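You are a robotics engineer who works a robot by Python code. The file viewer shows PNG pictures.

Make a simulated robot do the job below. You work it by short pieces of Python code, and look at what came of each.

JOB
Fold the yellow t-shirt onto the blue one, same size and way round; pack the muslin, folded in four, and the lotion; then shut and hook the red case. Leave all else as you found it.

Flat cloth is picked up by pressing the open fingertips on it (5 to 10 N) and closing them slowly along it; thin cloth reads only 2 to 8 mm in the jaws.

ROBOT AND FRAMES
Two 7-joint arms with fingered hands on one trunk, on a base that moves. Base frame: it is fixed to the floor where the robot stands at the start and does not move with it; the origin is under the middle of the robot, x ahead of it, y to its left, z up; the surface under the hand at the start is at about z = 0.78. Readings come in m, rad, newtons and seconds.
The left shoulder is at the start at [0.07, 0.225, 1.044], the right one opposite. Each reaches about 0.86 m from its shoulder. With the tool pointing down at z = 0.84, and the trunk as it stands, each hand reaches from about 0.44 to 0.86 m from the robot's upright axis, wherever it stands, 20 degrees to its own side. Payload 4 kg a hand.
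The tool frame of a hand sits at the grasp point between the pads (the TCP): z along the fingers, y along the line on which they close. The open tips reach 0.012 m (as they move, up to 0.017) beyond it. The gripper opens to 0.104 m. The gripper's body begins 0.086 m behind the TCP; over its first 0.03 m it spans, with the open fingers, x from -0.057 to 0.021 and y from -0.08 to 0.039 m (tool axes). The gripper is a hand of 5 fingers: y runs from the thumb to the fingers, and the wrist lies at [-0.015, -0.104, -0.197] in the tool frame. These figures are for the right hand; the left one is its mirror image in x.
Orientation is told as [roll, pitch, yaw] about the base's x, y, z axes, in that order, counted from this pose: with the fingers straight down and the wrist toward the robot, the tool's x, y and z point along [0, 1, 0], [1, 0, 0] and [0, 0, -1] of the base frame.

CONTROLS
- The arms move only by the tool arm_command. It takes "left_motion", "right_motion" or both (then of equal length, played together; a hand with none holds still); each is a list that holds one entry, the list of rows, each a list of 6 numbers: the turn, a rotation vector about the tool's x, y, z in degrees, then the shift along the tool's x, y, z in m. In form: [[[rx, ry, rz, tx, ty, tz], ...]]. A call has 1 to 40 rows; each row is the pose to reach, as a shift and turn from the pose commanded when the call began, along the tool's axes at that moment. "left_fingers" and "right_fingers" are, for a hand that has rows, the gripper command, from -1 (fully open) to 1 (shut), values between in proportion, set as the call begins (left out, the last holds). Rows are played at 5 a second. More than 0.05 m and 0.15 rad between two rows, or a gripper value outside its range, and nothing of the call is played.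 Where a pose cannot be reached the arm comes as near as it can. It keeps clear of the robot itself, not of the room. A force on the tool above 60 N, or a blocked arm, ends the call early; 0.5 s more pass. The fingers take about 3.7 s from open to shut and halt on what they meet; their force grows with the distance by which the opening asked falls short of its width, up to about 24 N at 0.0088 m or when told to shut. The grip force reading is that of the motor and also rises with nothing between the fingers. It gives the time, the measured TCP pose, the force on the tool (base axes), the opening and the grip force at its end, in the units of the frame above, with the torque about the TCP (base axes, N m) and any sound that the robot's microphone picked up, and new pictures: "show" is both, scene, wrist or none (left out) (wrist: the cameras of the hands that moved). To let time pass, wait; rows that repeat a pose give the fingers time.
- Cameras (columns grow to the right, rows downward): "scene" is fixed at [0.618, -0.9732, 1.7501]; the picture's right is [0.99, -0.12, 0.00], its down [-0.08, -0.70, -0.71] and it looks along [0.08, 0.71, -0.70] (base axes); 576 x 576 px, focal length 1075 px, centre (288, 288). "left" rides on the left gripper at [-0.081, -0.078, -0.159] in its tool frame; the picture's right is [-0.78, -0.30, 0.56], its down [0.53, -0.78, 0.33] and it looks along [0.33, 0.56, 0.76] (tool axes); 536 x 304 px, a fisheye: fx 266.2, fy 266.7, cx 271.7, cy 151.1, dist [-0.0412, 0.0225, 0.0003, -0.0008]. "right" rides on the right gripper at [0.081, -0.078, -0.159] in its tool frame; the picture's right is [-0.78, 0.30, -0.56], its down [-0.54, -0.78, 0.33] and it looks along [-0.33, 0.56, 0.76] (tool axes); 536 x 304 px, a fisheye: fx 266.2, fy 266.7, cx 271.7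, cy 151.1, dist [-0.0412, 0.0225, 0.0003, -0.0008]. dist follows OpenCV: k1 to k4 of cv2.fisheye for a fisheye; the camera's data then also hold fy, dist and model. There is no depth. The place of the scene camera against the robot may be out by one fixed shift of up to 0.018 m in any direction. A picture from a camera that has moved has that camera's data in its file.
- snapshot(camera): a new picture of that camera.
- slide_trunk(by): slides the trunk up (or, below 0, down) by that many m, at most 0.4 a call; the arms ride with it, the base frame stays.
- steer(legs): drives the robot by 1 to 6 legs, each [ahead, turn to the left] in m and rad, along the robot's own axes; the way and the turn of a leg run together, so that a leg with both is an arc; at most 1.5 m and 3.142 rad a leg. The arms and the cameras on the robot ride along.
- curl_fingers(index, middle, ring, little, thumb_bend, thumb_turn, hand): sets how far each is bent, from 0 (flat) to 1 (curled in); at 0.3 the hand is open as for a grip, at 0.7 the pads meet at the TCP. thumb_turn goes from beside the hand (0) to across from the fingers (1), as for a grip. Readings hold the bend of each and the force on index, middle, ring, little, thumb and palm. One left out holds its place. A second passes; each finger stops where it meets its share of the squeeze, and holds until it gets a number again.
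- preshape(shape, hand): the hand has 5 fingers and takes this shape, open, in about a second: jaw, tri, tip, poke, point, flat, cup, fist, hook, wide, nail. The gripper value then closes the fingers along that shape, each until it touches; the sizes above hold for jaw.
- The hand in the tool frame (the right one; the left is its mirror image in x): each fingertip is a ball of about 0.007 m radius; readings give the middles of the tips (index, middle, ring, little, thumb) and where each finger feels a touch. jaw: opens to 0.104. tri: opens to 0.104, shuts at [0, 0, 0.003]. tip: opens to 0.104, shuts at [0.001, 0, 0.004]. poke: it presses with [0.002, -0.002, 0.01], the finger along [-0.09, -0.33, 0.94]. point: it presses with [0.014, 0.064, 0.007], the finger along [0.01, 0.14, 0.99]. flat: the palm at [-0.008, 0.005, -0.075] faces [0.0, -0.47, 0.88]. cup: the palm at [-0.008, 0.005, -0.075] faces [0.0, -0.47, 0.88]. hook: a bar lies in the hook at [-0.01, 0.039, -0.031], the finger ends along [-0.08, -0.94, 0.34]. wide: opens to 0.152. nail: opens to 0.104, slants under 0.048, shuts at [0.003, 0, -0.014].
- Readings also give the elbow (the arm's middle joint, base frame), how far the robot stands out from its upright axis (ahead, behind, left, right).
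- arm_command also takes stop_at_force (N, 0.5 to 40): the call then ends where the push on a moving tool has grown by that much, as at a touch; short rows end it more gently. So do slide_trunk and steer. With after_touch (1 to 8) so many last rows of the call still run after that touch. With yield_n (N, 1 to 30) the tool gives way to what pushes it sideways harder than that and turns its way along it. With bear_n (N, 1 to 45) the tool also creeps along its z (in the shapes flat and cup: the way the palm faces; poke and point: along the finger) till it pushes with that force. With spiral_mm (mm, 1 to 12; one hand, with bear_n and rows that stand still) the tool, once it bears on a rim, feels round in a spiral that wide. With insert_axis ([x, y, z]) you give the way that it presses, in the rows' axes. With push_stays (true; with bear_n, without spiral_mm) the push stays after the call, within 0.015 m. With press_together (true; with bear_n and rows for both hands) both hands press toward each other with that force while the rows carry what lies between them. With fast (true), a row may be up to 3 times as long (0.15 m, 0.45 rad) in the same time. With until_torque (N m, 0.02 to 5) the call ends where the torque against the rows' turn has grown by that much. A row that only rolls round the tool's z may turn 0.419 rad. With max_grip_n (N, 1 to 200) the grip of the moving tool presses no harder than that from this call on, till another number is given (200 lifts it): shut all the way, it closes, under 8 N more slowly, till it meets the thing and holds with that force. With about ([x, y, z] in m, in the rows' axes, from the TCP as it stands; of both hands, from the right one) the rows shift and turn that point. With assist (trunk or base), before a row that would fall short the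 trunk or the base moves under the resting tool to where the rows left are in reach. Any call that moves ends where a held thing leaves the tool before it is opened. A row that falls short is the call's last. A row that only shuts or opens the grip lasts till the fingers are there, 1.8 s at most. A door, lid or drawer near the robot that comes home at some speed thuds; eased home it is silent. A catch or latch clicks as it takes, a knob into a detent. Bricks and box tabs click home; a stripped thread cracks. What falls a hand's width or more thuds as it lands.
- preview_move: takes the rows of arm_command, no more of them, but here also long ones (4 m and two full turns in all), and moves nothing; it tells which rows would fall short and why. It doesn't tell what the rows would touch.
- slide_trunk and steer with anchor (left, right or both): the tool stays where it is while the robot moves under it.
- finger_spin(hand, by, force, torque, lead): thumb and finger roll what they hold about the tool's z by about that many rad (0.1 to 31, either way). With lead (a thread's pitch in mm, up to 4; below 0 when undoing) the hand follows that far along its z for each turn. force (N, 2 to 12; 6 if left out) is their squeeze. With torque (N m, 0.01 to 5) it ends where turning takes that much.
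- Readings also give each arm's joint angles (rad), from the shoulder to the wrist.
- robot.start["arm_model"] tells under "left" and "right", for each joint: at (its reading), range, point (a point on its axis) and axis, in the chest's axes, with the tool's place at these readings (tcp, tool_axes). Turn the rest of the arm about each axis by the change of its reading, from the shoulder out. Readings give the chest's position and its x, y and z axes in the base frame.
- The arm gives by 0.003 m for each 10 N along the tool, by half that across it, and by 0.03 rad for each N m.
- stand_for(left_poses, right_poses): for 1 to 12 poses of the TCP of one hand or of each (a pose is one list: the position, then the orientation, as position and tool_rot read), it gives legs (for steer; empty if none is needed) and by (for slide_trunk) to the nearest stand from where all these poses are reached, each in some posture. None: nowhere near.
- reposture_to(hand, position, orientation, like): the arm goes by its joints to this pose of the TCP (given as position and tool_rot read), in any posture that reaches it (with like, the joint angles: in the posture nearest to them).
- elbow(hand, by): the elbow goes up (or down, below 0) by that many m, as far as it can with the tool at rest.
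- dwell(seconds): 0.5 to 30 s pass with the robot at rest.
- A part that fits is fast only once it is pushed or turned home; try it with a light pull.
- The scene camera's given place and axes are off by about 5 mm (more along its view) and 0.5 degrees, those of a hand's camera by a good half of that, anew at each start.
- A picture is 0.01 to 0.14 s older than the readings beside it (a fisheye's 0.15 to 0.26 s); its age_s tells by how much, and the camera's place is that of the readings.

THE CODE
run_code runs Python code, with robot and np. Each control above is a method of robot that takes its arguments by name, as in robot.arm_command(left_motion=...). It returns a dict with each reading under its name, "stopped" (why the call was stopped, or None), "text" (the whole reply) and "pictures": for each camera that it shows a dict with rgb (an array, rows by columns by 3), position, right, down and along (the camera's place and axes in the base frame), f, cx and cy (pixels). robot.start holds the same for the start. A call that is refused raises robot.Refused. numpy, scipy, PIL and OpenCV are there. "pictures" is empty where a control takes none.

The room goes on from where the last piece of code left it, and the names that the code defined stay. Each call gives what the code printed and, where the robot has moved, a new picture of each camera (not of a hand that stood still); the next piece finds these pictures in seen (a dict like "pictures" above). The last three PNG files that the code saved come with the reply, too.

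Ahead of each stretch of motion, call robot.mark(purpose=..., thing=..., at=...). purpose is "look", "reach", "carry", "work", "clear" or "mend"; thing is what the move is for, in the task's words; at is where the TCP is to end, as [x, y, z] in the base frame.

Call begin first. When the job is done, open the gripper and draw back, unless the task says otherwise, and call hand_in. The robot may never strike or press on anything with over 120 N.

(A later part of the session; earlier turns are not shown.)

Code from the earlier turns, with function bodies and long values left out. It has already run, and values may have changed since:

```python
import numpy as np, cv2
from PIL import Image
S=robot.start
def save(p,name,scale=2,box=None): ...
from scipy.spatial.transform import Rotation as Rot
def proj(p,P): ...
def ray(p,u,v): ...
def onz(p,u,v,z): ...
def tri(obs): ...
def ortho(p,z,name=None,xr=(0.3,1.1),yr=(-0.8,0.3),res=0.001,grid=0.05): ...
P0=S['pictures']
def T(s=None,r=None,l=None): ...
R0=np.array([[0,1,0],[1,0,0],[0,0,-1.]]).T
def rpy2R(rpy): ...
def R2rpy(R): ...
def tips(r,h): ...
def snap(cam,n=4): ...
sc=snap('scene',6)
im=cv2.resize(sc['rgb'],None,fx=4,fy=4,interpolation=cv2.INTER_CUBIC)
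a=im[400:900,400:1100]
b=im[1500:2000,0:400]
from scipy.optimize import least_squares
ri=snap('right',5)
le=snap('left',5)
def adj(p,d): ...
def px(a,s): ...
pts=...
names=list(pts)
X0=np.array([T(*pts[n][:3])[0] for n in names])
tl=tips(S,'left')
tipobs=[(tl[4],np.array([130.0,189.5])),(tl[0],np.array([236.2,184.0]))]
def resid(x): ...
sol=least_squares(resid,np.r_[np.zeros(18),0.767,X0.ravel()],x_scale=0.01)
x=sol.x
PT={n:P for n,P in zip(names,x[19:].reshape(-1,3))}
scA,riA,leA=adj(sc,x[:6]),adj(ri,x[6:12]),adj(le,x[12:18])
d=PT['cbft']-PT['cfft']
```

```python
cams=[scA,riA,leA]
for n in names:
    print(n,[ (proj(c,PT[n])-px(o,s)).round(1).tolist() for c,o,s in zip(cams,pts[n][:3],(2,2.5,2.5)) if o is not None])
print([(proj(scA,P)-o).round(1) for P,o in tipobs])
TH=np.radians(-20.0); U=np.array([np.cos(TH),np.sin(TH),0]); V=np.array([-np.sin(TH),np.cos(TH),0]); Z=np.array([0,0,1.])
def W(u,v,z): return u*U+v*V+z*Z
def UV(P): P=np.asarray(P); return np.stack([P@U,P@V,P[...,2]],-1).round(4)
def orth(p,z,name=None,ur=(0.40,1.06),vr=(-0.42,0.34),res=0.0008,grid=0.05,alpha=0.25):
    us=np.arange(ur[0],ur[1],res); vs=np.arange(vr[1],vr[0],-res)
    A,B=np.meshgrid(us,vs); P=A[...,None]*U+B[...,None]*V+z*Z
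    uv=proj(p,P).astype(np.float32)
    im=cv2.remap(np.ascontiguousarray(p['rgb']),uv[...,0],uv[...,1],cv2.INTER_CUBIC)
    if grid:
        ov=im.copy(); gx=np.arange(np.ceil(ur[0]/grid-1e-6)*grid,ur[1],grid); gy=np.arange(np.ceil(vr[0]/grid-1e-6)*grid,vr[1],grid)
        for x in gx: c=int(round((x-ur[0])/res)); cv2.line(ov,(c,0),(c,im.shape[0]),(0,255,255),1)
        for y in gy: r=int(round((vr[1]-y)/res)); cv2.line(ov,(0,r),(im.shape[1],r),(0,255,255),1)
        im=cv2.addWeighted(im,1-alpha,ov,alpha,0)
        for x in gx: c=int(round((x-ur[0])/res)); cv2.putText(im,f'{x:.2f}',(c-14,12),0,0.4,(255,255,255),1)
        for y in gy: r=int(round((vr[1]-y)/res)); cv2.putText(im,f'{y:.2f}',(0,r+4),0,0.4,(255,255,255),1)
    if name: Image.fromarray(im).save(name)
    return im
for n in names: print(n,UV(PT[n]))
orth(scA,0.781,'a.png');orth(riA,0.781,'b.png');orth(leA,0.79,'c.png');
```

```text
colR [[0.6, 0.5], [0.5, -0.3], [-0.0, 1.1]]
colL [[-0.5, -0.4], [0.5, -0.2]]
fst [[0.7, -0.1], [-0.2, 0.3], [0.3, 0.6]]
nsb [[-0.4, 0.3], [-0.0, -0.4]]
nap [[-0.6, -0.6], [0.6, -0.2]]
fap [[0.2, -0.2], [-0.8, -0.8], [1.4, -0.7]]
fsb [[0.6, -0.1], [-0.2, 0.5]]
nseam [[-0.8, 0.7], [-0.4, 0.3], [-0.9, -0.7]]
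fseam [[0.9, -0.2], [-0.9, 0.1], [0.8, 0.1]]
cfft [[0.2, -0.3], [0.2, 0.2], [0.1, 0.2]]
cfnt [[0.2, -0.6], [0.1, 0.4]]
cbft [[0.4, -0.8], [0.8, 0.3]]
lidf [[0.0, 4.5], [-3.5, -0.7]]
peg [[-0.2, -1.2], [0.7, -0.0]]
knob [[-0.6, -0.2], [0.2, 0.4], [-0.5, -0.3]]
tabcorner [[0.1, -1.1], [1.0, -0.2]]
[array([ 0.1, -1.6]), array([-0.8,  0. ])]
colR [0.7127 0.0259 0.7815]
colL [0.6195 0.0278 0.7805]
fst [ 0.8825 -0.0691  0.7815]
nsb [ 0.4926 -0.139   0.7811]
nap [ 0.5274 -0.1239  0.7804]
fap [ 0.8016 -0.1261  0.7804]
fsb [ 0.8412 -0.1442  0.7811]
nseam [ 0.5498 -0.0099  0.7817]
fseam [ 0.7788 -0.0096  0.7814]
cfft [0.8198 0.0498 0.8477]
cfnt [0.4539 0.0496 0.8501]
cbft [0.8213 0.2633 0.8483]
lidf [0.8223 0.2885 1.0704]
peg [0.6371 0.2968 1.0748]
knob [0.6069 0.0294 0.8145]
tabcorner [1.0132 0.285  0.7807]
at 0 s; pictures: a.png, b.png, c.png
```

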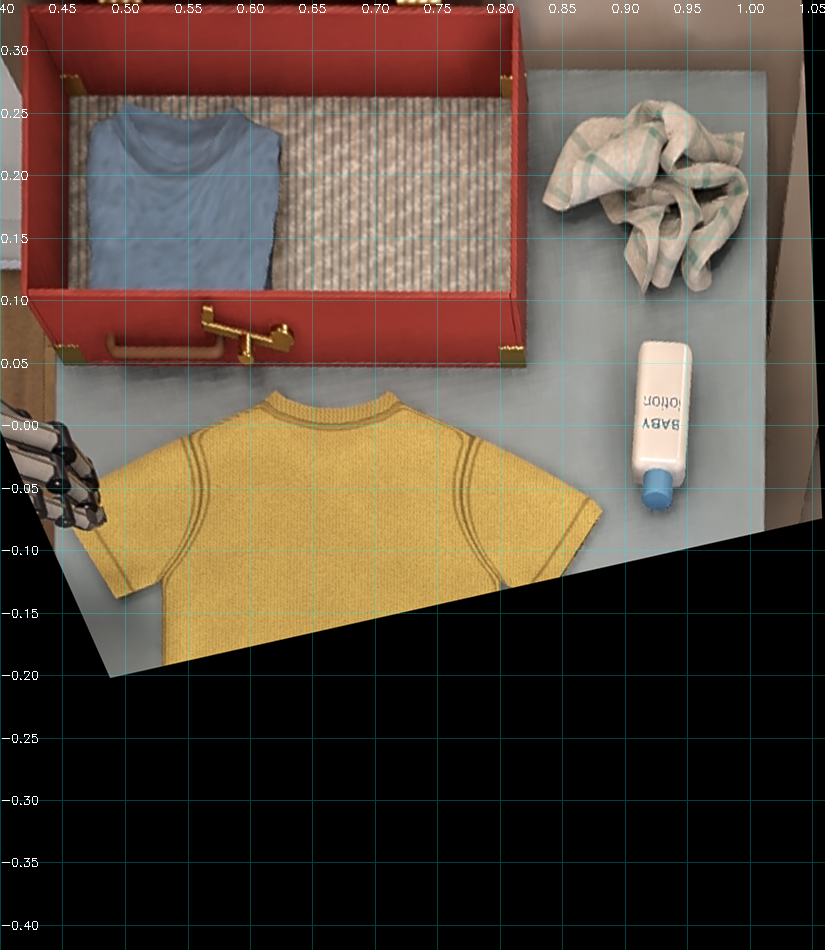

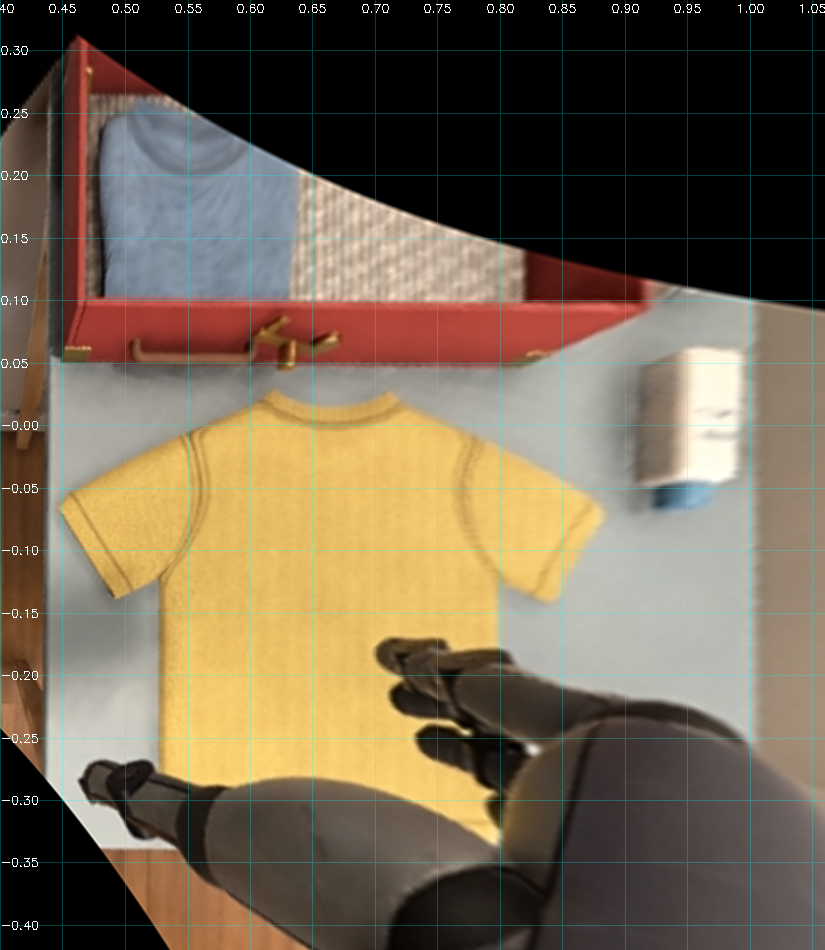

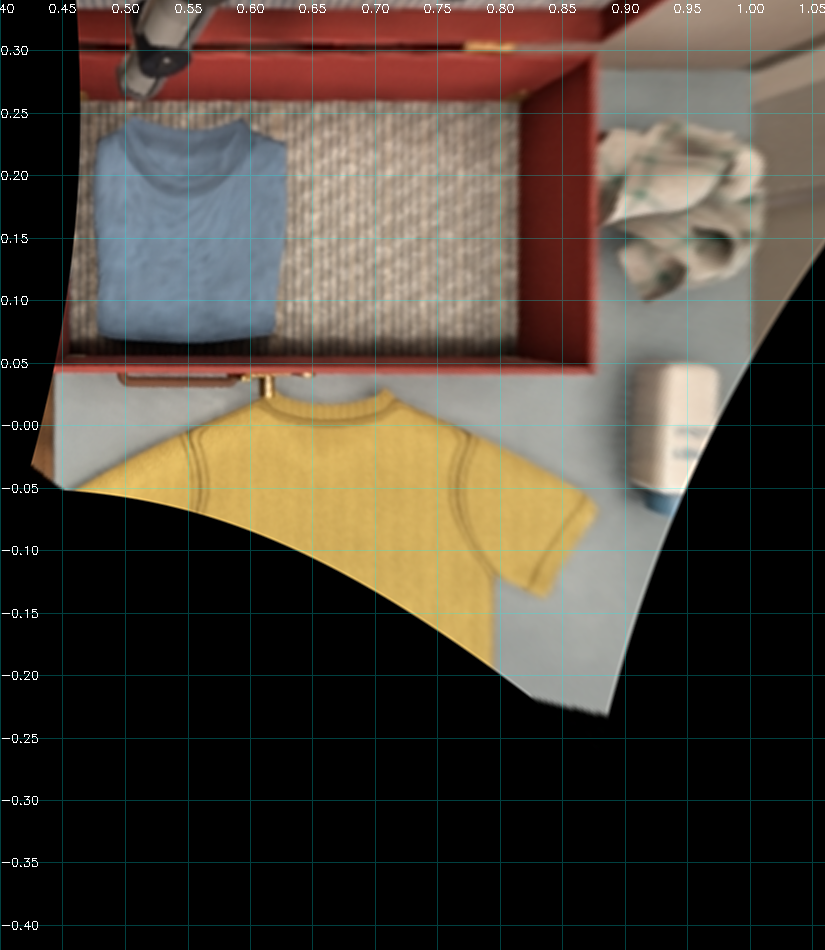

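```python
# refit without the bad lid point
del pts['lidf']; names=list(pts); X0=np.array([PT[n] for n in names])
sol=least_squares(resid,np.r_[x[:19],X0.ravel()],x_scale=0.01); x=sol.x
print(x[:18].reshape(3,6).round(4),x[18],sol.cost)
PT={n:P for n,P in zip(names,x[19:].reshape(-1,3))}
for n in names: print(n,UV(PT[n]))
DS=x[:6].copy(); scA,riA,leA=adj(sc,x[:6]),adj(ri,x[6:12]),adj(le,x[12:18])
# hand camera corrections kept in camera axes
def camR(p): return np.stack([p['right'],p['down'],p['along']],1)
DH={'right':np.r_[camR(ri).T@x[6:9],camR(ri).T@x[9:12]],'left':np.r_[camR(le).T@x[12:15],camR(le).T@x[15:18]]}
def fix(cam,p):
    if cam=='scene': return adj(p,DS)
    C=camR(p); return adj(p,np.r_[C@DH[cam][:3],C@DH[cam][3:]])
AM=S['arm_model']
def rod(a,t):
    K=np.array([[0,-a[2],a[1]],[a[2],0,-a[0]],[-a[1],a[0],0]]); return np.eye(3)+np.sin(t)*K+(1-np.cos(t))*K@K
for h in AM:
    m=AM[h]; m['A']=np.array(m['axis'])/np.linalg.norm(m['axis'],axis=1)[:,None]; m['P']=np.array(m['point']); m['T']=np.array(m['tool_axes']).T; m['rg']=np.array(m['range'])
def fk(h,q):
    m=AM[h]; R=np.eye(3); t=np.zeros(3); ps=[];ax=[]
    for i in range(7):
        ps.append(R@m['P'][i]+t); ax.append(R@m['A'][i])
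        Ri=rod(m['A'][i],q[i]-m['at'][i]); t=t+R@(m['P'][i]-Ri@m['P'][i]); R=R@Ri
    return R@np.array(m['tcp'])+t,R@m['T'],np.array(ps),np.array(ax)
def ik(h,p,R,q0,it=60,mg=0.05):
    m=AM[h]; lo=m['rg'][:,0]+mg; hi=m['rg'][:,1]-mg; q=np.clip(np.array(q0,float),lo,hi); mid=(lo+hi)/2
    for k in range(it):
        t,Rc,ps,ax=fk(h,q); e=np.r_[p-t,0.3*Rot.from_matrix(R@Rc.T).as_rotvec()]
        J=np.vstack([np.cross(ax,t-ps).T,0.3*ax.T])
        free=np.ones(7)
        for _ in range(2):
            Jf=J*free; Ji=Jf.T@np.linalg.inv(Jf@Jf.T+1e-4*np.eye(6))
            g=-0.15*((q-mid)/((hi-lo)/2))**5*free*(k<it-15)
            dq=Ji@e+(np.eye(7)-Ji@Jf)@g
            free=free*~(((q<=lo)&(dq<0))|((q>=hi)&(dq>0)))
        q=np.clip(q+dq*min(1,0.3/max(np.abs(dq).max(),1e-9)),lo,hi)
    t,Rc,ps,ax=fk(h,q); e=np.r_[p-t,0.3*Rot.from_matrix(R@Rc.T).as_rotvec()]
    return q,np.linalg.norm(e),np.min(np.minimum(q-m['rg'][:,0],m['rg'][:,1]-q)),ps
def RT(yaw=0,fwd=0,side=0):
    "tool turn in the table frame: yaw from u (deg); fwd>0 tips the fingers ahead along tool y; side>0 tips them along tool +x"
    return Rot.from_euler('z',TH+np.radians(yaw)).as_matrix()@Rot.from_euler('y',-np.radians(fwd)).as_matrix()@Rot.from_euler('x',np.radians(side)).as_matrix()@R0
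def tochest(st,p,R):
    Rb=Rot.from_euler('z',TH+np.radians(st[2])).as_matrix(); return Rb.T@(p-W(st[0],st[1],st[3])),Rb.T@R
def chain(h,st,poses,q0=None,show=True):
    q=q0 if q0 is not None else AM[h]['at']; out=[]
    for (u,v,z,*o) in poses:
        p,R=tochest(st,W(u,v,z),RT(*o)); q,e,mg,ps=ik(h,p,R,q); out.append((round(e,3),round(mg,2),round(ps[3][2]+st[3],2)))
    if show: print(h,st,[tuple(map(float,o)) for o in out])
    return q
LP=[(0.48,-0.09,0.795,-10),(0.59,-0.09,0.88,-10),(0.70,-0.09,0.80,-10,-20),(0.85,-0.09,0.795,-10),(0.74,-0.09,0.88,-10),(0.63,-0.09,0.80,-10,20),(0.84,0.18,0.82,0),(0.62,0.15,0.82,0,-15)]
RP=[(0.545,-0.31,0.795,10),(0.64,-0.31,0.80,10,-20),(0.785,-0.31,0.795,10),(0.69,-0.31,0.80,10,20),(0.93,0.0,0.80,0)]
for st in [(0.06,-0.18,0,1.044),(0.06,-0.18,0,1.2),(0.12,-0.18,0,1.1),(0.12,-0.18,0,1.2),(0.12,-0.18,0,1.3)]:
    chain('left',st,LP); chain('right',st,RP)
```

```text
[[-0.0001  0.0059  0.0073  0.0023  0.007  -0.0047]
 [ 0.0023 -0.002  -0.0014 -0.0038 -0.0033  0.0037]
 [-0.0017  0.0024  0.0017  0.0033  0.0001 -0.0062]] 0.7797430021544652 18.0615614799242
colR [0.7132 0.0262 0.7803]
colL [0.6196 0.0281 0.7793]
fst [ 0.8835 -0.0686  0.7802]
nsb [ 0.4922 -0.1395  0.7798]
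nap [ 0.5272 -0.1243  0.7792]
fap [ 0.8022 -0.1258  0.779 ]
fsb [ 0.8413 -0.144   0.7798]
nseam [ 0.5501 -0.0098  0.7804]
fseam [ 0.7794 -0.0092  0.7801]
cfft [0.8202 0.0503 0.847 ]
cfnt [0.4535 0.0494 0.8495]
cbft [0.822  0.2632 0.8482]
peg [0.6375 0.2945 1.0751]
knob [0.6073 0.0296 0.8136]
tabcorner [1.0153 0.2864 0.7794]
left (0.06, -0.18, 0, 1.044) [(0.0, 0.13, 0.96), (0.0, 0.5, 1.05), (0.0, 0.66, 1.02), (0.0, 0.46, 1.0), (0.0, 0.75, 1.03), (0.0, 0.45, 0.93), (0.0, 0.55, 1.01), (0.0, 0.66, 1.01)]
right (0.06, -0.18, 0, 1.044) [(0.0, 0.06, 1.17), (0.051, 0.05, 1.16), (0.102, 0.05, 1.16), (0.032, 0.05, 1.15), (0.387, 0.05, 1.16)]
left (0.06, -0.18, 0, 1.2) [(0.0, 0.37, 0.95), (0.0, 0.57, 1.02), (0.0, 0.65, 1.06), (0.03, 0.35, 1.09), (0.0, 0.83, 1.11), (0.0, 0.72, 1.0), (0.071, 0.05, 1.11), (0.129, 0.05, 1.1)]
right (0.06, -0.18, 0, 1.2) [(0.09, 0.05, 1.31), (0.129, 0.05, 1.31), (0.19, 0.05, 1.31), (0.137, 0.05, 1.31), (0.446, 0.05, 1.31)]
left (0.12, -0.18, 0, 1.1) [(0.009, 0.05, 0.97), (0.0, 0.28, 1.07), (0.0, 0.69, 1.04), (0.0, 0.7, 1.01), (0.0, 0.73, 1.05), (0.0, 0.33, 0.94), (0.0, 1.03, 1.02), (0.0, 0.61, 1.05)]
right (0.12, -0.18, 0, 1.1) [(0.016, 0.05, 1.21), (0.045, 0.05, 1.21), (0.091, 0.05, 1.21), (0.046, 0.05, 1.21), (0.372, 0.05, 1.21)]
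left (0.12, -0.18, 0, 1.2) [(0.0, 0.22, 0.95), (0.0, 0.36, 1.02), (0.0, 0.72, 1.05), (0.0, 0.59, 1.05), (0.0, 0.8, 1.06), (0.0, 0.54, 0.97), (0.0, 0.86, 1.08), (0.0, 0.72, 1.1)]
right (0.12, -0.18, 0, 1.2) [(0.084, 0.05, 1.31), (0.104, 0.05, 1.31), (0.153, 0.05, 1.31), (0.119, 0.05, 1.31), (0.415, 0.05, 1.31)]
left (0.12, -0.18, 0, 1.3) [(0.0, 0.5, 1.03), (0.0, 0.54, 1.05), (0.0, 0.67, 1.09), (0.014, 0.05, 1.15), (0.115, 0.05, 1.18), (0.0, 0.83, 1.0), (0.0, 0.42, 1.13), (0.0, 0.93, 1.14)]
right (0.12, -0.18, 0, 1.3) [(0.164, 0.05, 1.4), (0.178, 0.05, 1.41), (0.23, 0.05, 1.41), (0.206, 0.05, 1.4), (0.466, 0.05, 1.41)]
at 0 s; pictures: none, as the robot has not moved
```

```python
def ik(h,p,R,q0,mg=0.03,w=0.004):
    m=AM[h]; lo=m['rg'][:,0]+mg; hi=m['rg'][:,1]-mg; q0=np.clip(np.array(q0,float),lo+1e-3,hi-1e-3); mid=(lo+hi)/2; hw=(hi-lo)/2
    def f(q):
        t,Rc,ps,ax=fk(h,q); return np.r_[t-p,0.3*Rot.from_matrix(Rc@R.T).as_rotvec(),w*((q-mid)/hw)**3,0.001*(q-q0)]
    def J(q):
        t,Rc,ps,ax=fk(h,q); return np.vstack([np.cross(ax,t-ps).T,0.3*ax.T,np.diag(3*w*((q-mid)/hw)**2/hw),0.001*np.eye(7)])
    q=least_squares(f,q0,J,bounds=(lo,hi),max_nfev=60).x
    return q,np.linalg.norm(f(q)[:6]),np.min(np.minimum(q-m['rg'][:,0],m['rg'][:,1]-q)),fk(h,q)[2]
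for st in [(0.06,-0.18,0,1.1),(0.09,-0.18,0,1.15),(0.12,-0.18,0,1.2)]:
    print(chain('left',st,LP).round(2)); print(chain('right',st,RP).round(2)); print(chain('right',st,RP,AM['left']['at']).round(2))
print(robot.stand_for(left_poses=[list(W(*p[:3]))+list(R2rpy(RT(*p[3:]))) for p in LP],right_poses=[list(W(*p[:3]))+list(R2rpy(RT(*p[3:]))) for p in RP]))
```

```text
left (0.06, -0.18, 0, 1.1) [(0.0, 0.19, 0.96), (0.0, 0.49, 1.06), (0.0, 0.72, 1.04), (0.0, 0.32, 1.03), (0.0, 0.82, 1.05), (0.0, 0.52, 0.93), (0.0, 0.48, 1.02), (0.0, 0.73, 1.03)]
[ 1.17  1.04 -1.22  1.66  1.15 -1.27  0.62]
right (0.06, -0.18, 0, 1.1) [(0.015, 0.03, 1.21), (0.066, 0.03, 1.21), (0.119, 0.03, 1.21), (0.058, 0.03, 1.21), (0.396, 0.03, 1.21)]
[-1.12  2.54  0.93  1.73  1.   -0.5   1.55]
right (0.06, -0.18, 0, 1.1) [(0.0, 0.36, 0.95), (0.0, 0.66, 1.03), (0.0, 0.8, 1.0), (0.0, 0.72, 0.93), (0.143, 0.03, 1.04)]
[ 1.38 -0.37 -1.56  0.23  0.94 -0.71  0.87]
left (0.09, -0.18, 0, 1.15) [(0.0, 0.18, 0.93), (0.0, 0.41, 1.06), (0.0, 0.74, 1.05), (0.0, 0.54, 1.04), (0.0, 0.82, 1.06), (0.0, 0.51, 0.94), (0.0, 0.72, 1.03), (0.0, 0.77, 1.06)]
[ 0.96  1.08 -1.12  1.75  1.05 -1.21  0.66]
right (0.09, -0.18, 0, 1.15) [(0.0, 0.33, 0.96), (0.0, 0.68, 1.04), (0.0, 0.84, 1.02), (0.0, 0.69, 0.94), (0.129, 0.03, 1.07)]
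[ 1.3  -0.37 -1.56  0.25  0.86 -0.69  0.94]
right (0.09, -0.18, 0, 1.15) [(0.0, 0.33, 0.95), (0.0, 0.67, 1.04), (0.0, 0.84, 1.02), (0.0, 0.69, 0.94), (0.129, 0.03, 1.07)]
[ 1.3  -0.37 -1.56  0.25  0.86 -0.69  0.94]
left (0.12, -0.18, 0, 1.2) [(0.0, 0.22, 0.91), (0.0, 0.36, 1.03), (0.0, 0.75, 1.06), (0.0, 0.6, 1.06), (0.0, 0.83, 1.07), (0.0, 0.54, 0.96), (0.0, 0.86, 1.04), (0.0, 0.72, 1.08)]
[ 0.74  1.09 -1.02  1.8   0.94 -1.14  0.7 ]
right (0.12, -0.18, 0, 1.2) [(0.0, 0.34, 0.97), (0.0, 0.69, 1.05), (0.0, 0.86, 1.03), (0.0, 0.69, 0.96), (0.119, 0.03, 1.1)]
[ 1.22 -0.37 -1.57  0.27  0.77 -0.67  1.01]
right (0.12, -0.18, 0, 1.2) [(0.0, 0.34, 0.96), (0.0, 0.68, 1.04), (0.0, 0.86, 1.03), (0.0, 0.69, 0.96), (0.119, 0.03, 1.1)]
[ 1.22 -0.37 -1.57  0.27  0.77 -0.67  1.01]
{'stopped': None, 'text': 'legs: [[0.0, -0.588], [0.2704, 0.0], [0.0, 0.326]]\nby: 0.2', 'legs': [[0.0, -0.588], [0.2704, 0.0], [0.0, 0.326]], 'by': 0.2, 'pictures': {}}
at 0 s; pictures: scene
```

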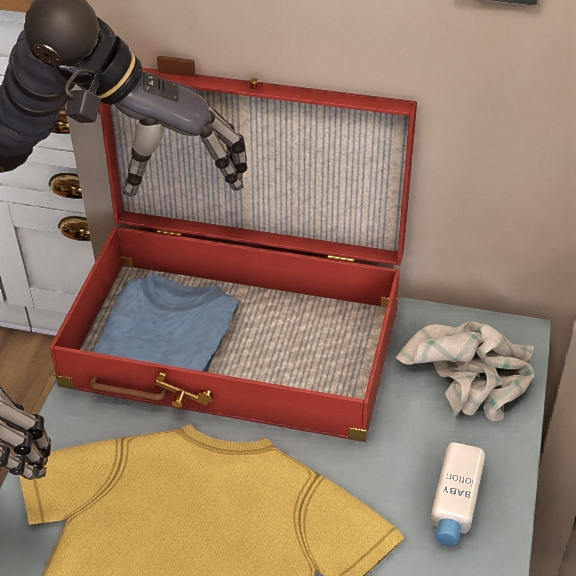

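```python
QN=[0.8,0.6,-0.8,1.7,0.7,-1.4,0.7]
RP=RP[:4]
for st in [(0.11,-0.11,-10,1.19),(0.11,-0.14,-8,1.19)]:
    chain('left',st,LP,QN); chain('right',st,RP,QN)
st=(0.11,-0.11,0,1.19)
for h in ('left','right'):
    print(h,'yaw down'); chain(h,st,[(0.665,0.0,0.80,y) for y in (0,-30,-60,-75,-90,-105)],QN)
    print(h,'yaw up'); chain(h,st,[(0.55,0.22,0.82,y,10) for y in (0,30,60,75,90,105)],QN)
from scipy.spatial.transform import Slerp
from scipy.interpolate import PchipInterpolator
last=S
def pose(h,r=None):
    r=r or last; return np.array(r[h+'_position']),rpy2R(r[h+'_tool_rot'])
def rows(p0,R0_,path):
    return [[*np.degrees(Rot.from_matrix(R0_.T@R).as_rotvec()).tolist(),*(R0_.T@(p-p0)).tolist()] for p,R in path]
def curve(wps):
    "smooth curve through poses; gives f(s), s in 0..1, and its length in rows"
    P=np.array([w[0] for w in wps]); Rs=Rot.from_matrix([w[1] for w in wps])
    d=np.maximum(np.linalg.norm(np.diff(P,axis=0),axis=1),0.3*(Rs[:-1].inv()*Rs[1:]).magnitude())+1e-5
    s=np.r_[0,np.cumsum(d)]/d.sum(); fp=PchipInterpolator(s,P); fr=Slerp(s,Rs)
    return (lambda t:(fp(np.clip(t,0,1)),fr(np.clip(t,0,1)).as_matrix())),d.sum()
def ease(n):
    t=np.arange(1,n+1)/n; return 0.45*t+0.55*(0.5-0.5*np.cos(np.pi*t))
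def okstep(p0,R,path,step):
    for p,Q in path:
        if np.linalg.norm(p-p0)>min(step*1.4,0.048) or Rot.from_matrix(R.T@Q).magnitude()>0.145: return False
        p0,R=p,Q
    return True
def plan(L=None,R=None,step=0.03,n=None):
    W_={h:w for h,w in (('left',L),('right',R)) if w is not None}
    C={h:curve([pose(h)]+list(w)) for h,w in W_.items()}
    n=n or max(2,int(np.ceil(max(c[1] for c in C.values())/step)))
    while True:
        paths={h:[c[0](t) for t in ease(n)] for h,c in C.items()}
        if all(okstep(*pose(h),p,step) for h,p in paths.items()): return paths
        n+=1
def rep(r,hs=('left','right')):
    print('t',r['clock'],'stopped:',r['stopped'])
    for h in hs:
        p,R=pose(h,r); e=Rot.from_matrix(Rot.from_euler('z',-TH).as_matrix()@R@R0.T).as_euler('xyz',degrees=True)
        print(' ',h,UV(p),'side,-fwd,yaw',e.round(1),'F',r[h+'_contact_force'],'w',r[h+'_grip_width'],'ff',r[h+'_finger forces'])
def play(paths,lf=None,rf=None,preview=False,quiet=False,**kw):
    global last
    a={h+'_motion':[rows(*pose(h),p)] for h,p in paths.items()}
    if preview: print(robot.preview_move(**a)['text']); return
    if lf is not None:a['left_fingers']=lf
    if rf is not None:a['right_fingers']=rf
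    last=robot.arm_command(**a,**kw)
    if not quiet: rep(last,list(paths))
    return last
def go(L=None,R=None,step=0.03,n=None,**kw): return play(plan(L,R,step,n),**kw)
def PZ(u,v,z,*o): return (W(u,v,z),RT(*o))
def gv(w): return float(np.clip(1-2*w/0.104,-1,1))
def stand(r=None):
    r=r or last; x,y,a=r['robot x, y, heading']; q=UV([x,y,0.]); return (q[0],q[1],np.degrees(a-TH),r['chest position'][2])
print(stand())
```

```text
left (0.11, -0.11, -10, 1.19) [(0.0, 0.22, 0.88), (0.0, 0.31, 0.97), (0.0, 0.68, 1.05), (0.0, 0.72, 1.04), (0.0, 0.75, 1.08), (0.0, 0.5, 0.94), (0.0, 1.06, 1.04), (0.0, 0.55, 1.1)]
right (0.11, -0.11, -10, 1.19) [(0.0, 0.45, 0.98), (0.0, 0.73, 1.05), (0.0, 0.7, 1.04), (0.0, 0.84, 0.95)]
left (0.11, -0.14, -8, 1.19) [(0.0, 0.19, 0.9), (0.0, 0.32, 1.01), (0.0, 0.71, 1.05), (0.0, 0.74, 1.05), (0.0, 0.77, 1.08), (0.0, 0.49, 0.95), (0.0, 1.07, 1.04), (0.0, 0.6, 1.1)]
right (0.11, -0.14, -8, 1.19) [(0.0, 0.43, 0.98), (0.0, 0.72, 1.05), (0.0, 0.7, 1.04), (0.0, 0.81, 0.95)]
left yaw down
left (0.11, -0.11, 0, 1.19) [(0.0, 0.69, 0.99), (0.0, 0.8, 1.01), (0.0, 0.97, 1.01), (0.0, 0.97, 1.02), (0.0, 0.84, 1.02), (0.0, 0.7, 1.04)]
left yaw up
left (0.11, -0.11, 0, 1.19) [(0.0, 0.31, 1.12), (0.0, 0.27, 1.03), (0.0, 0.33, 0.86), (0.0, 0.27, 0.86), (0.0, 0.17, 0.87), (0.0, 0.09, 0.89)]
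right yaw down
right (0.11, -0.11, 0, 1.19) [(0.0, 0.38, 1.01), (0.0, 0.2, 1.04), (0.01, 0.03, 1.06), (0.028, 0.03, 1.07), (0.044, 0.03, 1.08), (0.057, 0.03, 1.08)]
right yaw up
right (0.11, -0.11, 0, 1.19) [(0.073, 0.03, 1.0), (0.021, 0.03, 1.01), (0.0, 0.08, 1.02), (0.0, 0.08, 1.03), (0.0, 0.04, 1.04), (0.017, 0.03, 1.06)]
(np.float64(0.0004), np.float64(-0.0018), np.float64(19.942704220486917), 1.0443)
at 0 s; pictures: none, as the robot has not moved
```

```python
robot.mark(purpose='reach',thing='yellow t-shirt',at=W(0.485,-0.09,0.80).tolist())
last=robot.slide_trunk(by=0.15,anchor='both'); print(last['text'])
```

```text
clock: 2.8
left_position: [0.6104, -0.0156, 0.9949]
left_tool_rot: [0.002, 0.002, 0.0]
left_contact_force: [-1.8, 1.6, -1.0]
left_moment: [-0.14, -0.3, 0.03]
left_grip_width: 0.1036
left_grip_force: 0.1
left_shape: jaw
left_bend: [0.3, 0.3, 0.3, 0.3, 0.3, 0.97]
left_finger forces: [0.0, 0.0, 0.0, 0.0, 0.0, 0.0]
left_fingertips: [[-0.006, 0.0584, 0.0035], [0.011, 0.0594, 0.0039], [0.0275, 0.0606, 0.0003], [0.0438, 0.0568, -0.0192], [0.0005, -0.059, 0.0017]]
left_joint angles: [0.923, -0.075, -0.649, 1.522, 0.112, -1.789, 0.67]
left_elbow: [0.341, 0.188, 1.009]
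right_position: [0.4005, -0.3441, 0.9686]
right_tool_rot: [0.002, 0.007, -0.007]
right_contact_force: [0.3, 0.5, -0.4]
right_moment: [0.01, -0.03, 0.0]
right_grip_width: 0.1037
right_grip_force: 0.0
right_shape: jaw
right_bend: [0.3, 0.3, 0.3, 0.3, 0.3, 0.97]
right_finger forces: [0.1, 0.0, 0.1, 0.1, 0.0, 0.0]
right_fingertips: [[0.0062, 0.058, 0.003], [-0.012, 0.059, 0.0045], [-0.0287, 0.0596, 0.0006], [-0.0431, 0.0569, -0.0198], [-0.0004, -0.0589, 0.0021]]
right_joint angles: [0.162, 1.843, -0.419, 2.417, 0.96, -0.817, 1.112]
right_elbow: [0.075, -0.545, 1.277]
trunk travel left (down, up): [-0.689, 0.251]
robot x, y, heading: [-0.0002, -0.0018, -0.001]
stands out: [0.69, 0.27, 0.31, 0.62]
chest position: [0.0001, -0.0002, 1.1945]
chest axes: [[1.0, 0.0, -0.0001], [0.0, 1.0, 0.0002], [0.0001, -0.0002, 1.0]]
at 3 s; pictures: scene
```

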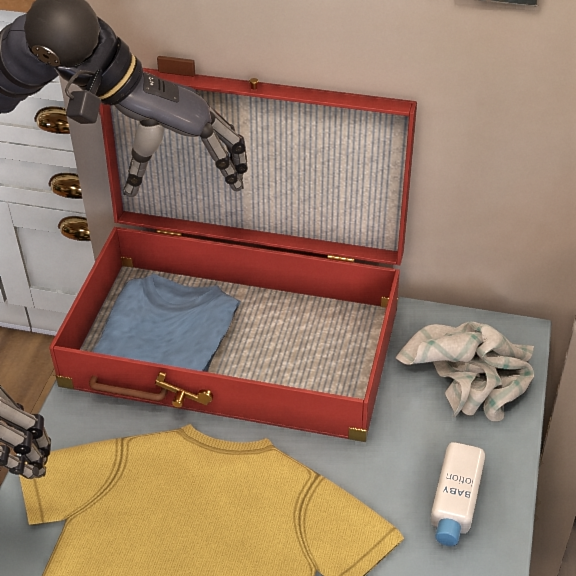

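```python
p=np.array([0.46,-0.23,0.94]); R=rpy2R([0,0,np.radians(15)])
q,e,mg,ps=ik('right',p-np.array([0,0,1.1945]),R,QN); print(q.round(2),e,mg,ps[3])
robot.mark(purpose='reach',thing='yellow t-shirt',at=W(0.545,-0.31,0.80).tolist())
last=robot.reposture_to(hand='right',position=p.tolist(),orientation=R2rpy(R).tolist(),like=q.tolist())
rep(last); print(last['right_joint angles'],last['stands out'])
if last['stopped'] is None and last['stands out'][3]<0.5:
    last=robot.steer(legs=[[0,np.radians(-69.3)],[0.169,0],[0,np.radians(41.3)]]); rep(last); print(stand())
```

```text
[ 0.86  1.18 -0.98  2.29  0.87 -1.2   0.82] 7.264452247602501e-05 0.226925789338551 [ 0.1836105  -0.52386742 -0.08314368]
t 4.7 stopped: None
  left [0.579  0.1944 0.9954] side,-fwd,yaw [ 0.1  0.1 20. ] F [0.0, 0.9, 1.2] w 0.1036 ff [0.1, 0.1, 0.0, 0.0, 0.1, 0.0]
  right [ 0.5111 -0.0588  0.9393] side,-fwd,yaw [-0.2  0.2 35.1] F [0.3, 0.2, -0.3] w 0.1037 ff [0.0, 0.0, 0.1, 0.0, 0.1, 0.0]
[0.836, 1.171, -0.956, 2.286, 0.867, -1.22, 0.805] [0.69, 0.27, 0.31, 0.6]
at 5 s; pictures: scene, right
```

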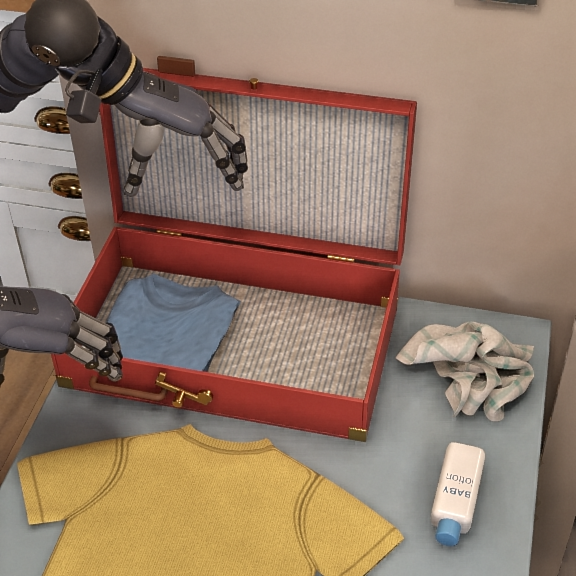

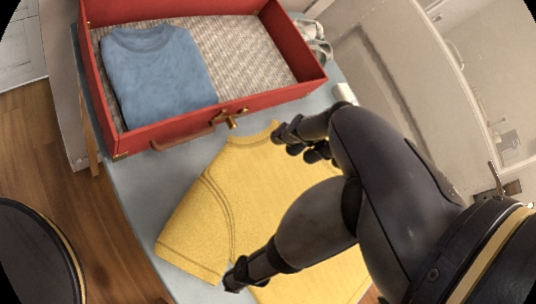

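```python
ri2=fix('right',seen['right']); sc2=fix('scene',seen['scene']); r2=last
last=robot.steer(legs=[[0,np.radians(-69.3)],[0.169,0],[0,np.radians(41.3)]]); rep(last); print(stand())
le3=snap('left',3); ri3=snap('right',3)
orth(ri2,0.78,'a.png'); orth(fix('left',le3),0.78,'b.png'); orth(fix('right',ri3),0.78,'c.png');
```

```text
t 11.2 stopped: None
  left [ 0.7081 -0.2359  0.9954] side,-fwd,yaw [ 0.1  0.1 -8.6] F [1.6, 2.0, 0.9] w 0.1037 ff [0.0, 0.0, 0.0, 0.0, 0.1, 0.0]
  right [ 0.5277 -0.4248  0.9396] side,-fwd,yaw [-0.1  0.1  6.4] F [1.3, -0.4, 1.2] w 0.1037 ff [0.1, 0.0, 0.1, 0.0, 0.0, 0.1]
(np.float64(0.1056), np.float64(-0.1237), np.float64(-8.418706638488832), 1.1943)
at 11 s; pictures: scene, right, left, a.png, b.png, c.png
```

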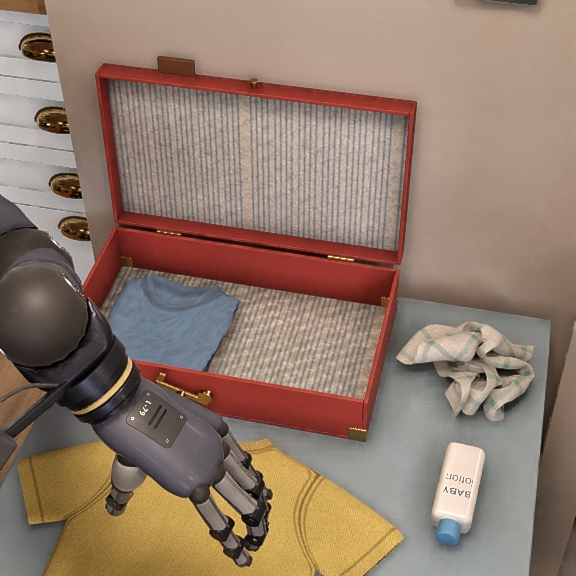

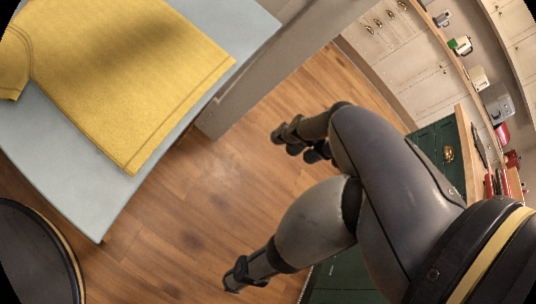

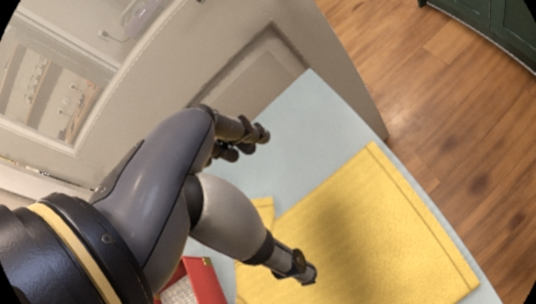

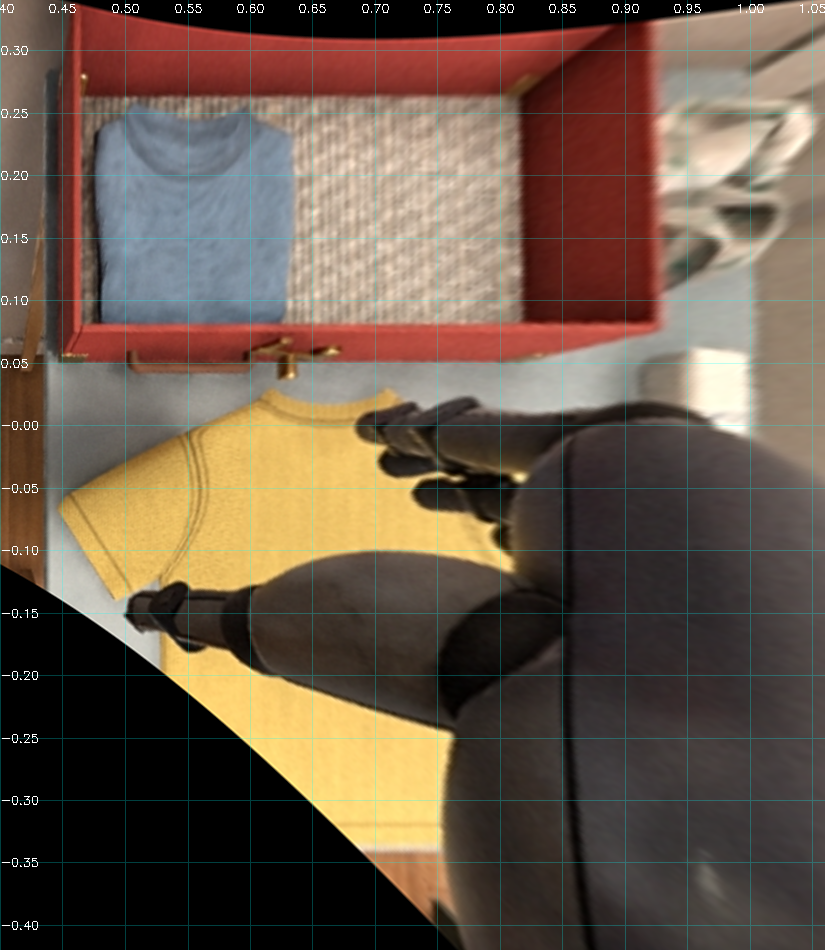

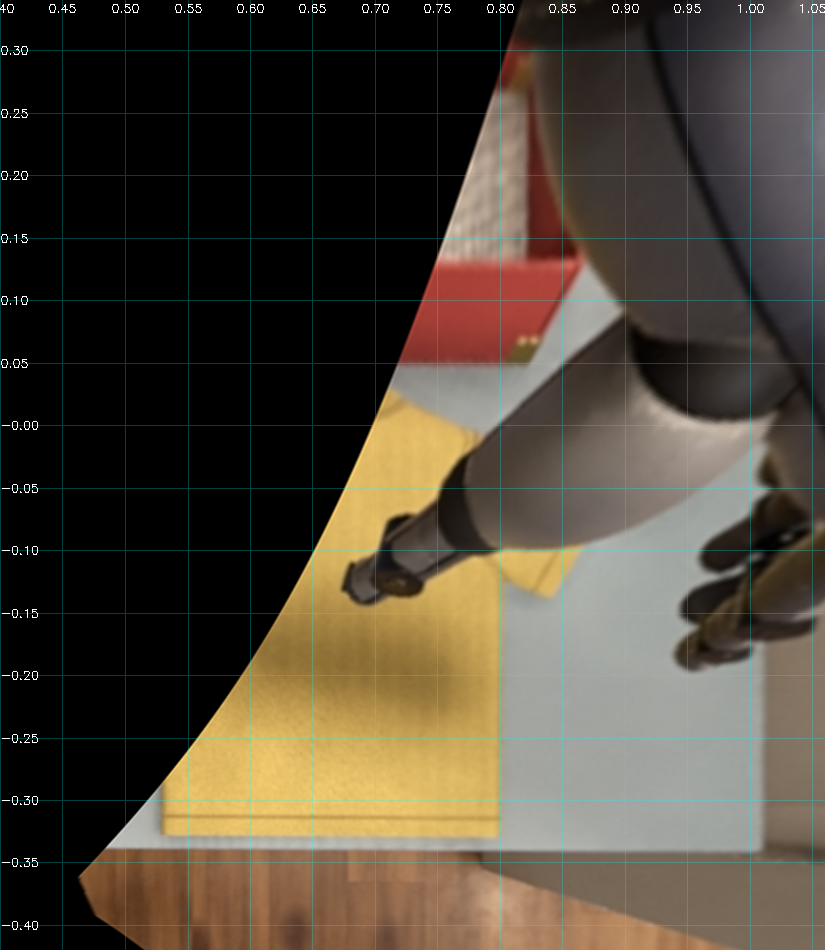

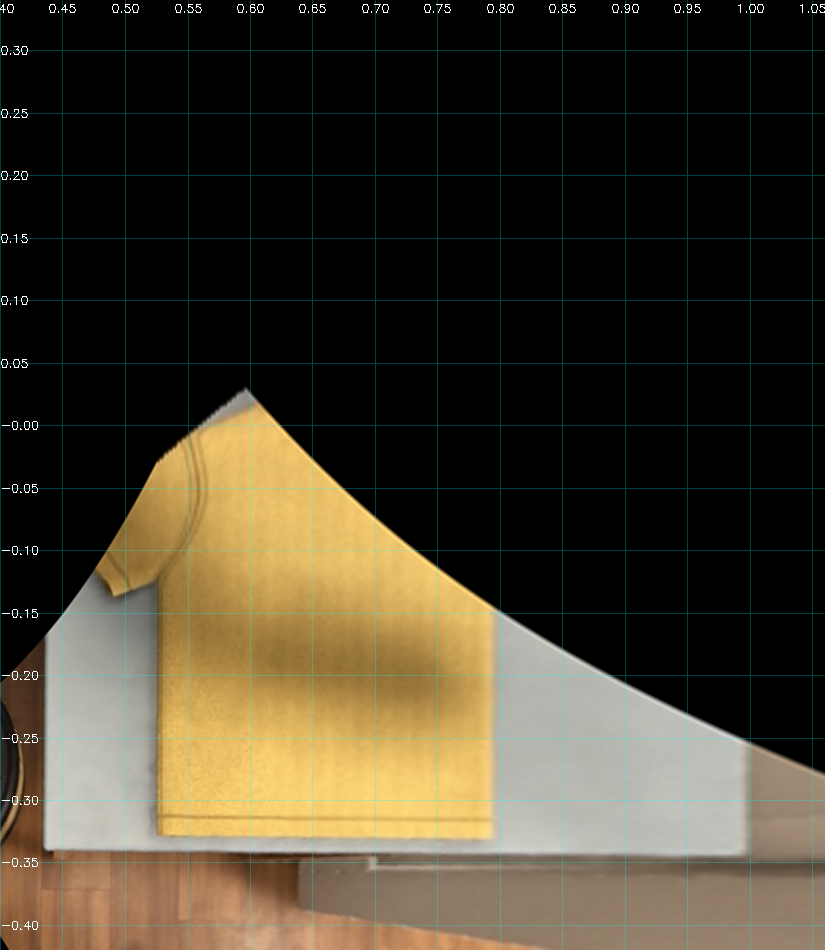

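```python
sc3=fix('scene',seen['scene'])
L=[PZ(0.80,-0.11,0.90,-10),PZ(0.834,-0.094,0.822,-12)]
R=[PZ(0.70,-0.335,0.89,7),PZ(0.773,-0.306,0.822,6)]
robot.mark(purpose='reach',thing='yellow t-shirt, far sleeve and hem corner',at=W(0.834,-0.094,0.795).tolist())
go(L,R,preview=True)
r=go(L,R,lf=gv(0.04),rf=gv(0.034),show='both')
for h in ('left','right'): print(r[h+'_fingertips']); print(UV(tips(r,h)))
```

```text
every row is in reach
left fingertips at the last pose, as now bent (base frame): [[0.798, -0.409, 0.819], [0.808, -0.395, 0.818], [0.817, -0.382, 0.822], [0.823, -0.367, 0.841], [0.702, -0.342, 0.82]]
right fingertips at the last pose, as now bent (base frame): [[0.68, -0.56, 0.819], [0.677, -0.576, 0.818], [0.673, -0.593, 0.822], [0.667, -0.607, 0.841], [0.565, -0.537, 0.82]]
t 13.9 stopped: None
  left [ 0.8345 -0.0936  0.8213] side,-fwd,yaw [  0.    0.3 -11.8] F [1.5, 1.7, -0.3] w 0.0395 ff [0.0, 0.0, 0.0, 0.0, 0.0, 0.0]
  right [ 0.7731 -0.3056  0.8218] side,-fwd,yaw [-0.2 -0.1  6.1] F [-0.3, 0.6, 0.1] w 0.033 ff [0.1, 0.0, 0.1, 0.0, 0.0, 0.1]
[[-0.0066, 0.0271, 0.0036], [0.0116, 0.027, 0.0034], [0.0269, 0.0279, 0.0003], [0.043, 0.0298, -0.0128], [0.0005, -0.0279, 0.0023]]
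[[ 0.8596 -0.1056  0.8176]
 [ 0.8632 -0.0878  0.8178]
 [ 0.8673 -0.073   0.8209]
 [ 0.8725 -0.0577  0.834 ]
 [ 0.8072 -0.0875  0.8191]]
[[0.0064, 0.0244, 0.0039], [-0.0109, 0.0241, 0.0037], [-0.0274, 0.0249, -0.0013], [-0.0428, 0.0273, -0.0116], [-0.0002, -0.0242, 0.0033]]
[[ 0.7967 -0.2967  0.8179]
 [ 0.7983 -0.3139  0.8182]
 [ 0.8008 -0.3302  0.8232]
 [ 0.8048 -0.3452  0.8336]
 [ 0.7491 -0.3084  0.8185]]
at 14 s; pictures: scene, right, left
```

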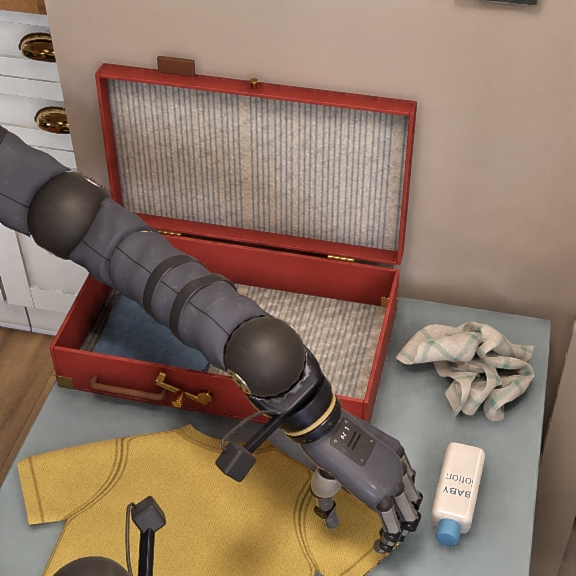

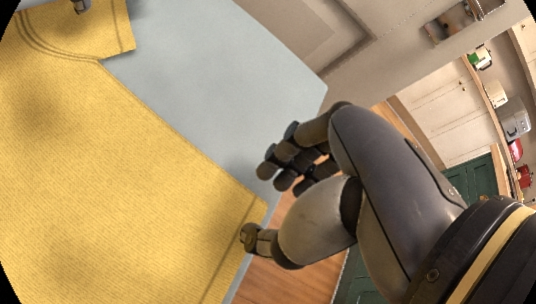

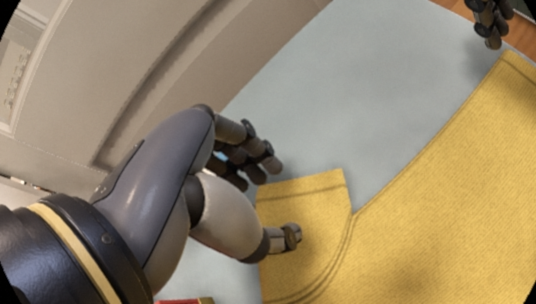

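```python
def mark_tips(im,r,ur,vr,res,hs=('left','right')):
    for h in hs:
        for q in UV(tips(r,h))[[0,1,2,4]]:
            cv2.circle(im,(int((q[0]-ur[0])/res),int((vr[1]-q[1])/res)),int(0.007/res),(255,0,0),1)
    return im
def views(z,ur,vr,res=0.0006,cams=('left','right'),name='a.png',src=None,tipsto=True,grid=0.025):
    src=src or seen; ims=[]
    for c in cams:
        im=orth(fix(c,src[c]),z,None,ur,vr,res,grid=0.05)
        if tipsto: mark_tips(im,last,ur,vr,res)
        ims.append(im)
    Image.fromarray(np.hstack(ims)).save(name)
views(0.781,(0.62,0.95),(-0.38,0.02),0.0005)
```

```text
at 14 s; pictures: a.png
```

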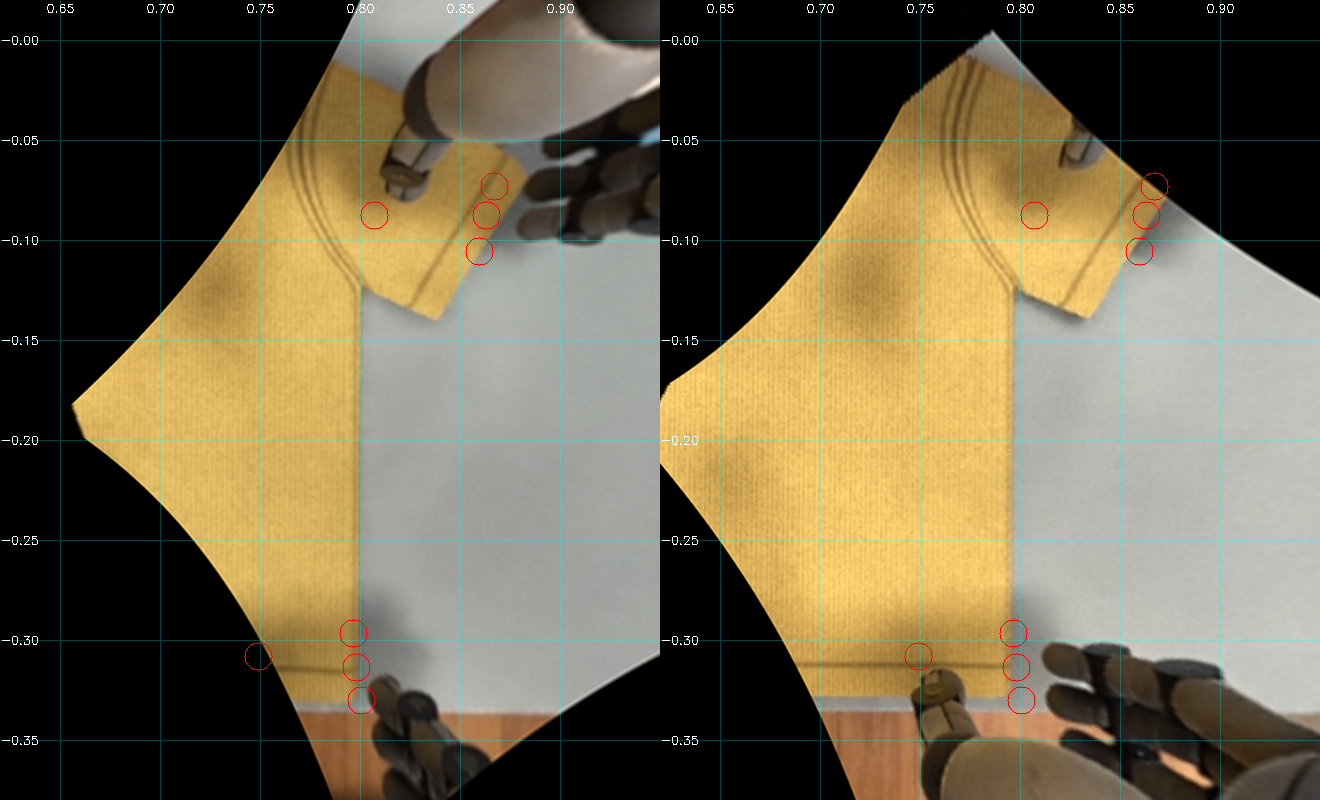

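```python
go([PZ(0.832,-0.094,0.797,-12)],[PZ(0.770,-0.305,0.797,5)],step=0.01)
def still(hs,n): return {h:[pose(h)]*n for h in hs}
r=play(still(('left','right'),5),bear_n=6); print(r['text'])
```

```text
t 14.9 stopped: None
  left [ 0.832  -0.0953  0.7976] side,-fwd,yaw [ -0.2  -0.4 -12.1] F [-0.6, 0.7, 0.9] w 0.0395 ff [0.1, 0.0, 0.1, 0.0, 0.0, 0.0]
  right [ 0.7705 -0.3055  0.7971] side,-fwd,yaw [ 0.3 -0.1  5. ] F [1.0, -0.4, 0.1] w 0.033 ff [0.0, 0.1, 0.1, 0.0, 0.0, 0.0]
t 16.1 stopped: None
  left [ 0.8323 -0.0951  0.7926] side,-fwd,yaw [ -0.2  -0.6 -12.1] F [-0.4, 0.8, 5.0] w 0.0396 ff [0.0, 0.0, 0.0, 0.0, 0.1, 0.0]
  right [ 0.7698 -0.3048  0.7909] side,-fwd,yaw [ 0.3 -0.2  5.1] F [0.6, 0.6, 5.3] w 0.0335 ff [0.0, 0.1, 0.0, 0.1, 0.0, 0.0]
clock: 16.1
left_position: [0.7496, -0.374, 0.7926]
left_tool_rot: [-0.003, -0.01, -0.56]
left_contact_force: [-0.4, 0.8, 5.0]
left_mean force: [-0.03, 0.9, 2.57]
left_moment: [-0.08, -0.09, 0.11]
left_grip_width: 0.0396
left_grip_force: 0.2
left_shape: jaw
left_bend: [0.55, 0.55, 0.54, 0.55, 0.55, 1.0]
left_finger forces: [0.0, 0.0, 0.0, 0.0, 0.1, 0.0]
left_fingertips: [[-0.0066, 0.0271, 0.0036], [0.0116, 0.027, 0.0034], [0.0269, 0.0279, 0.0003], [0.043, 0.0298, -0.0128], [0.0005, -0.0279, 0.0023]]
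left_joint angles: [0.846, 0.236, -0.742, 1.019, 0.394, -1.014, 0.466]
left_elbow: [0.479, -0.059, 0.99]
right_position: [0.6191, -0.5497, 0.7909]
right_tool_rot: [0.005, -0.003, -0.26]
right_contact_force: [0.6, 0.6, 5.3]
right_mean force: [0.89, -0.26, 1.75]
right_moment: [0.02, 0.2, 0.13]
right_grip_width: 0.0335
right_grip_force: 0.0
right_shape: jaw
right_bend: [0.57, 0.57, 0.57, 0.57, 0.57, 1.0]
right_finger forces: [0.0, 0.1, 0.0, 0.1, 0.0, 0.0]
right_fingertips: [[0.0064, 0.0244, 0.0039], [-0.0109, 0.0241, 0.0037], [-0.0274, 0.0249, -0.0013], [-0.0428, 0.0273, -0.0116], [-0.0002, -0.0242, 0.0033]]
right_joint angles: [0.972, 0.298, -1.148, 1.114, 0.625, -0.935, 0.599]
right_elbow: [0.209, -0.587, 1.02]
left joints allow a turn about the tool's z of: [0.873, -1.047]
right joints allow a turn about the tool's z of: [1.396, -1.047]
trunk travel left (down, up): [-0.689, 0.251]
robot x, y, heading: [0.0569, -0.1524, -0.498]
stands out: [0.78, 0.27, 0.37, 0.38]
chest position: [0.0563, -0.1569, 1.194]
chest axes: [[0.8774, -0.4798, 0.001], [0.4798, 0.8774, 0.0], [-0.0009, 0.0004, 1.0]]
at 16 s; pictures: scene, right, left
```

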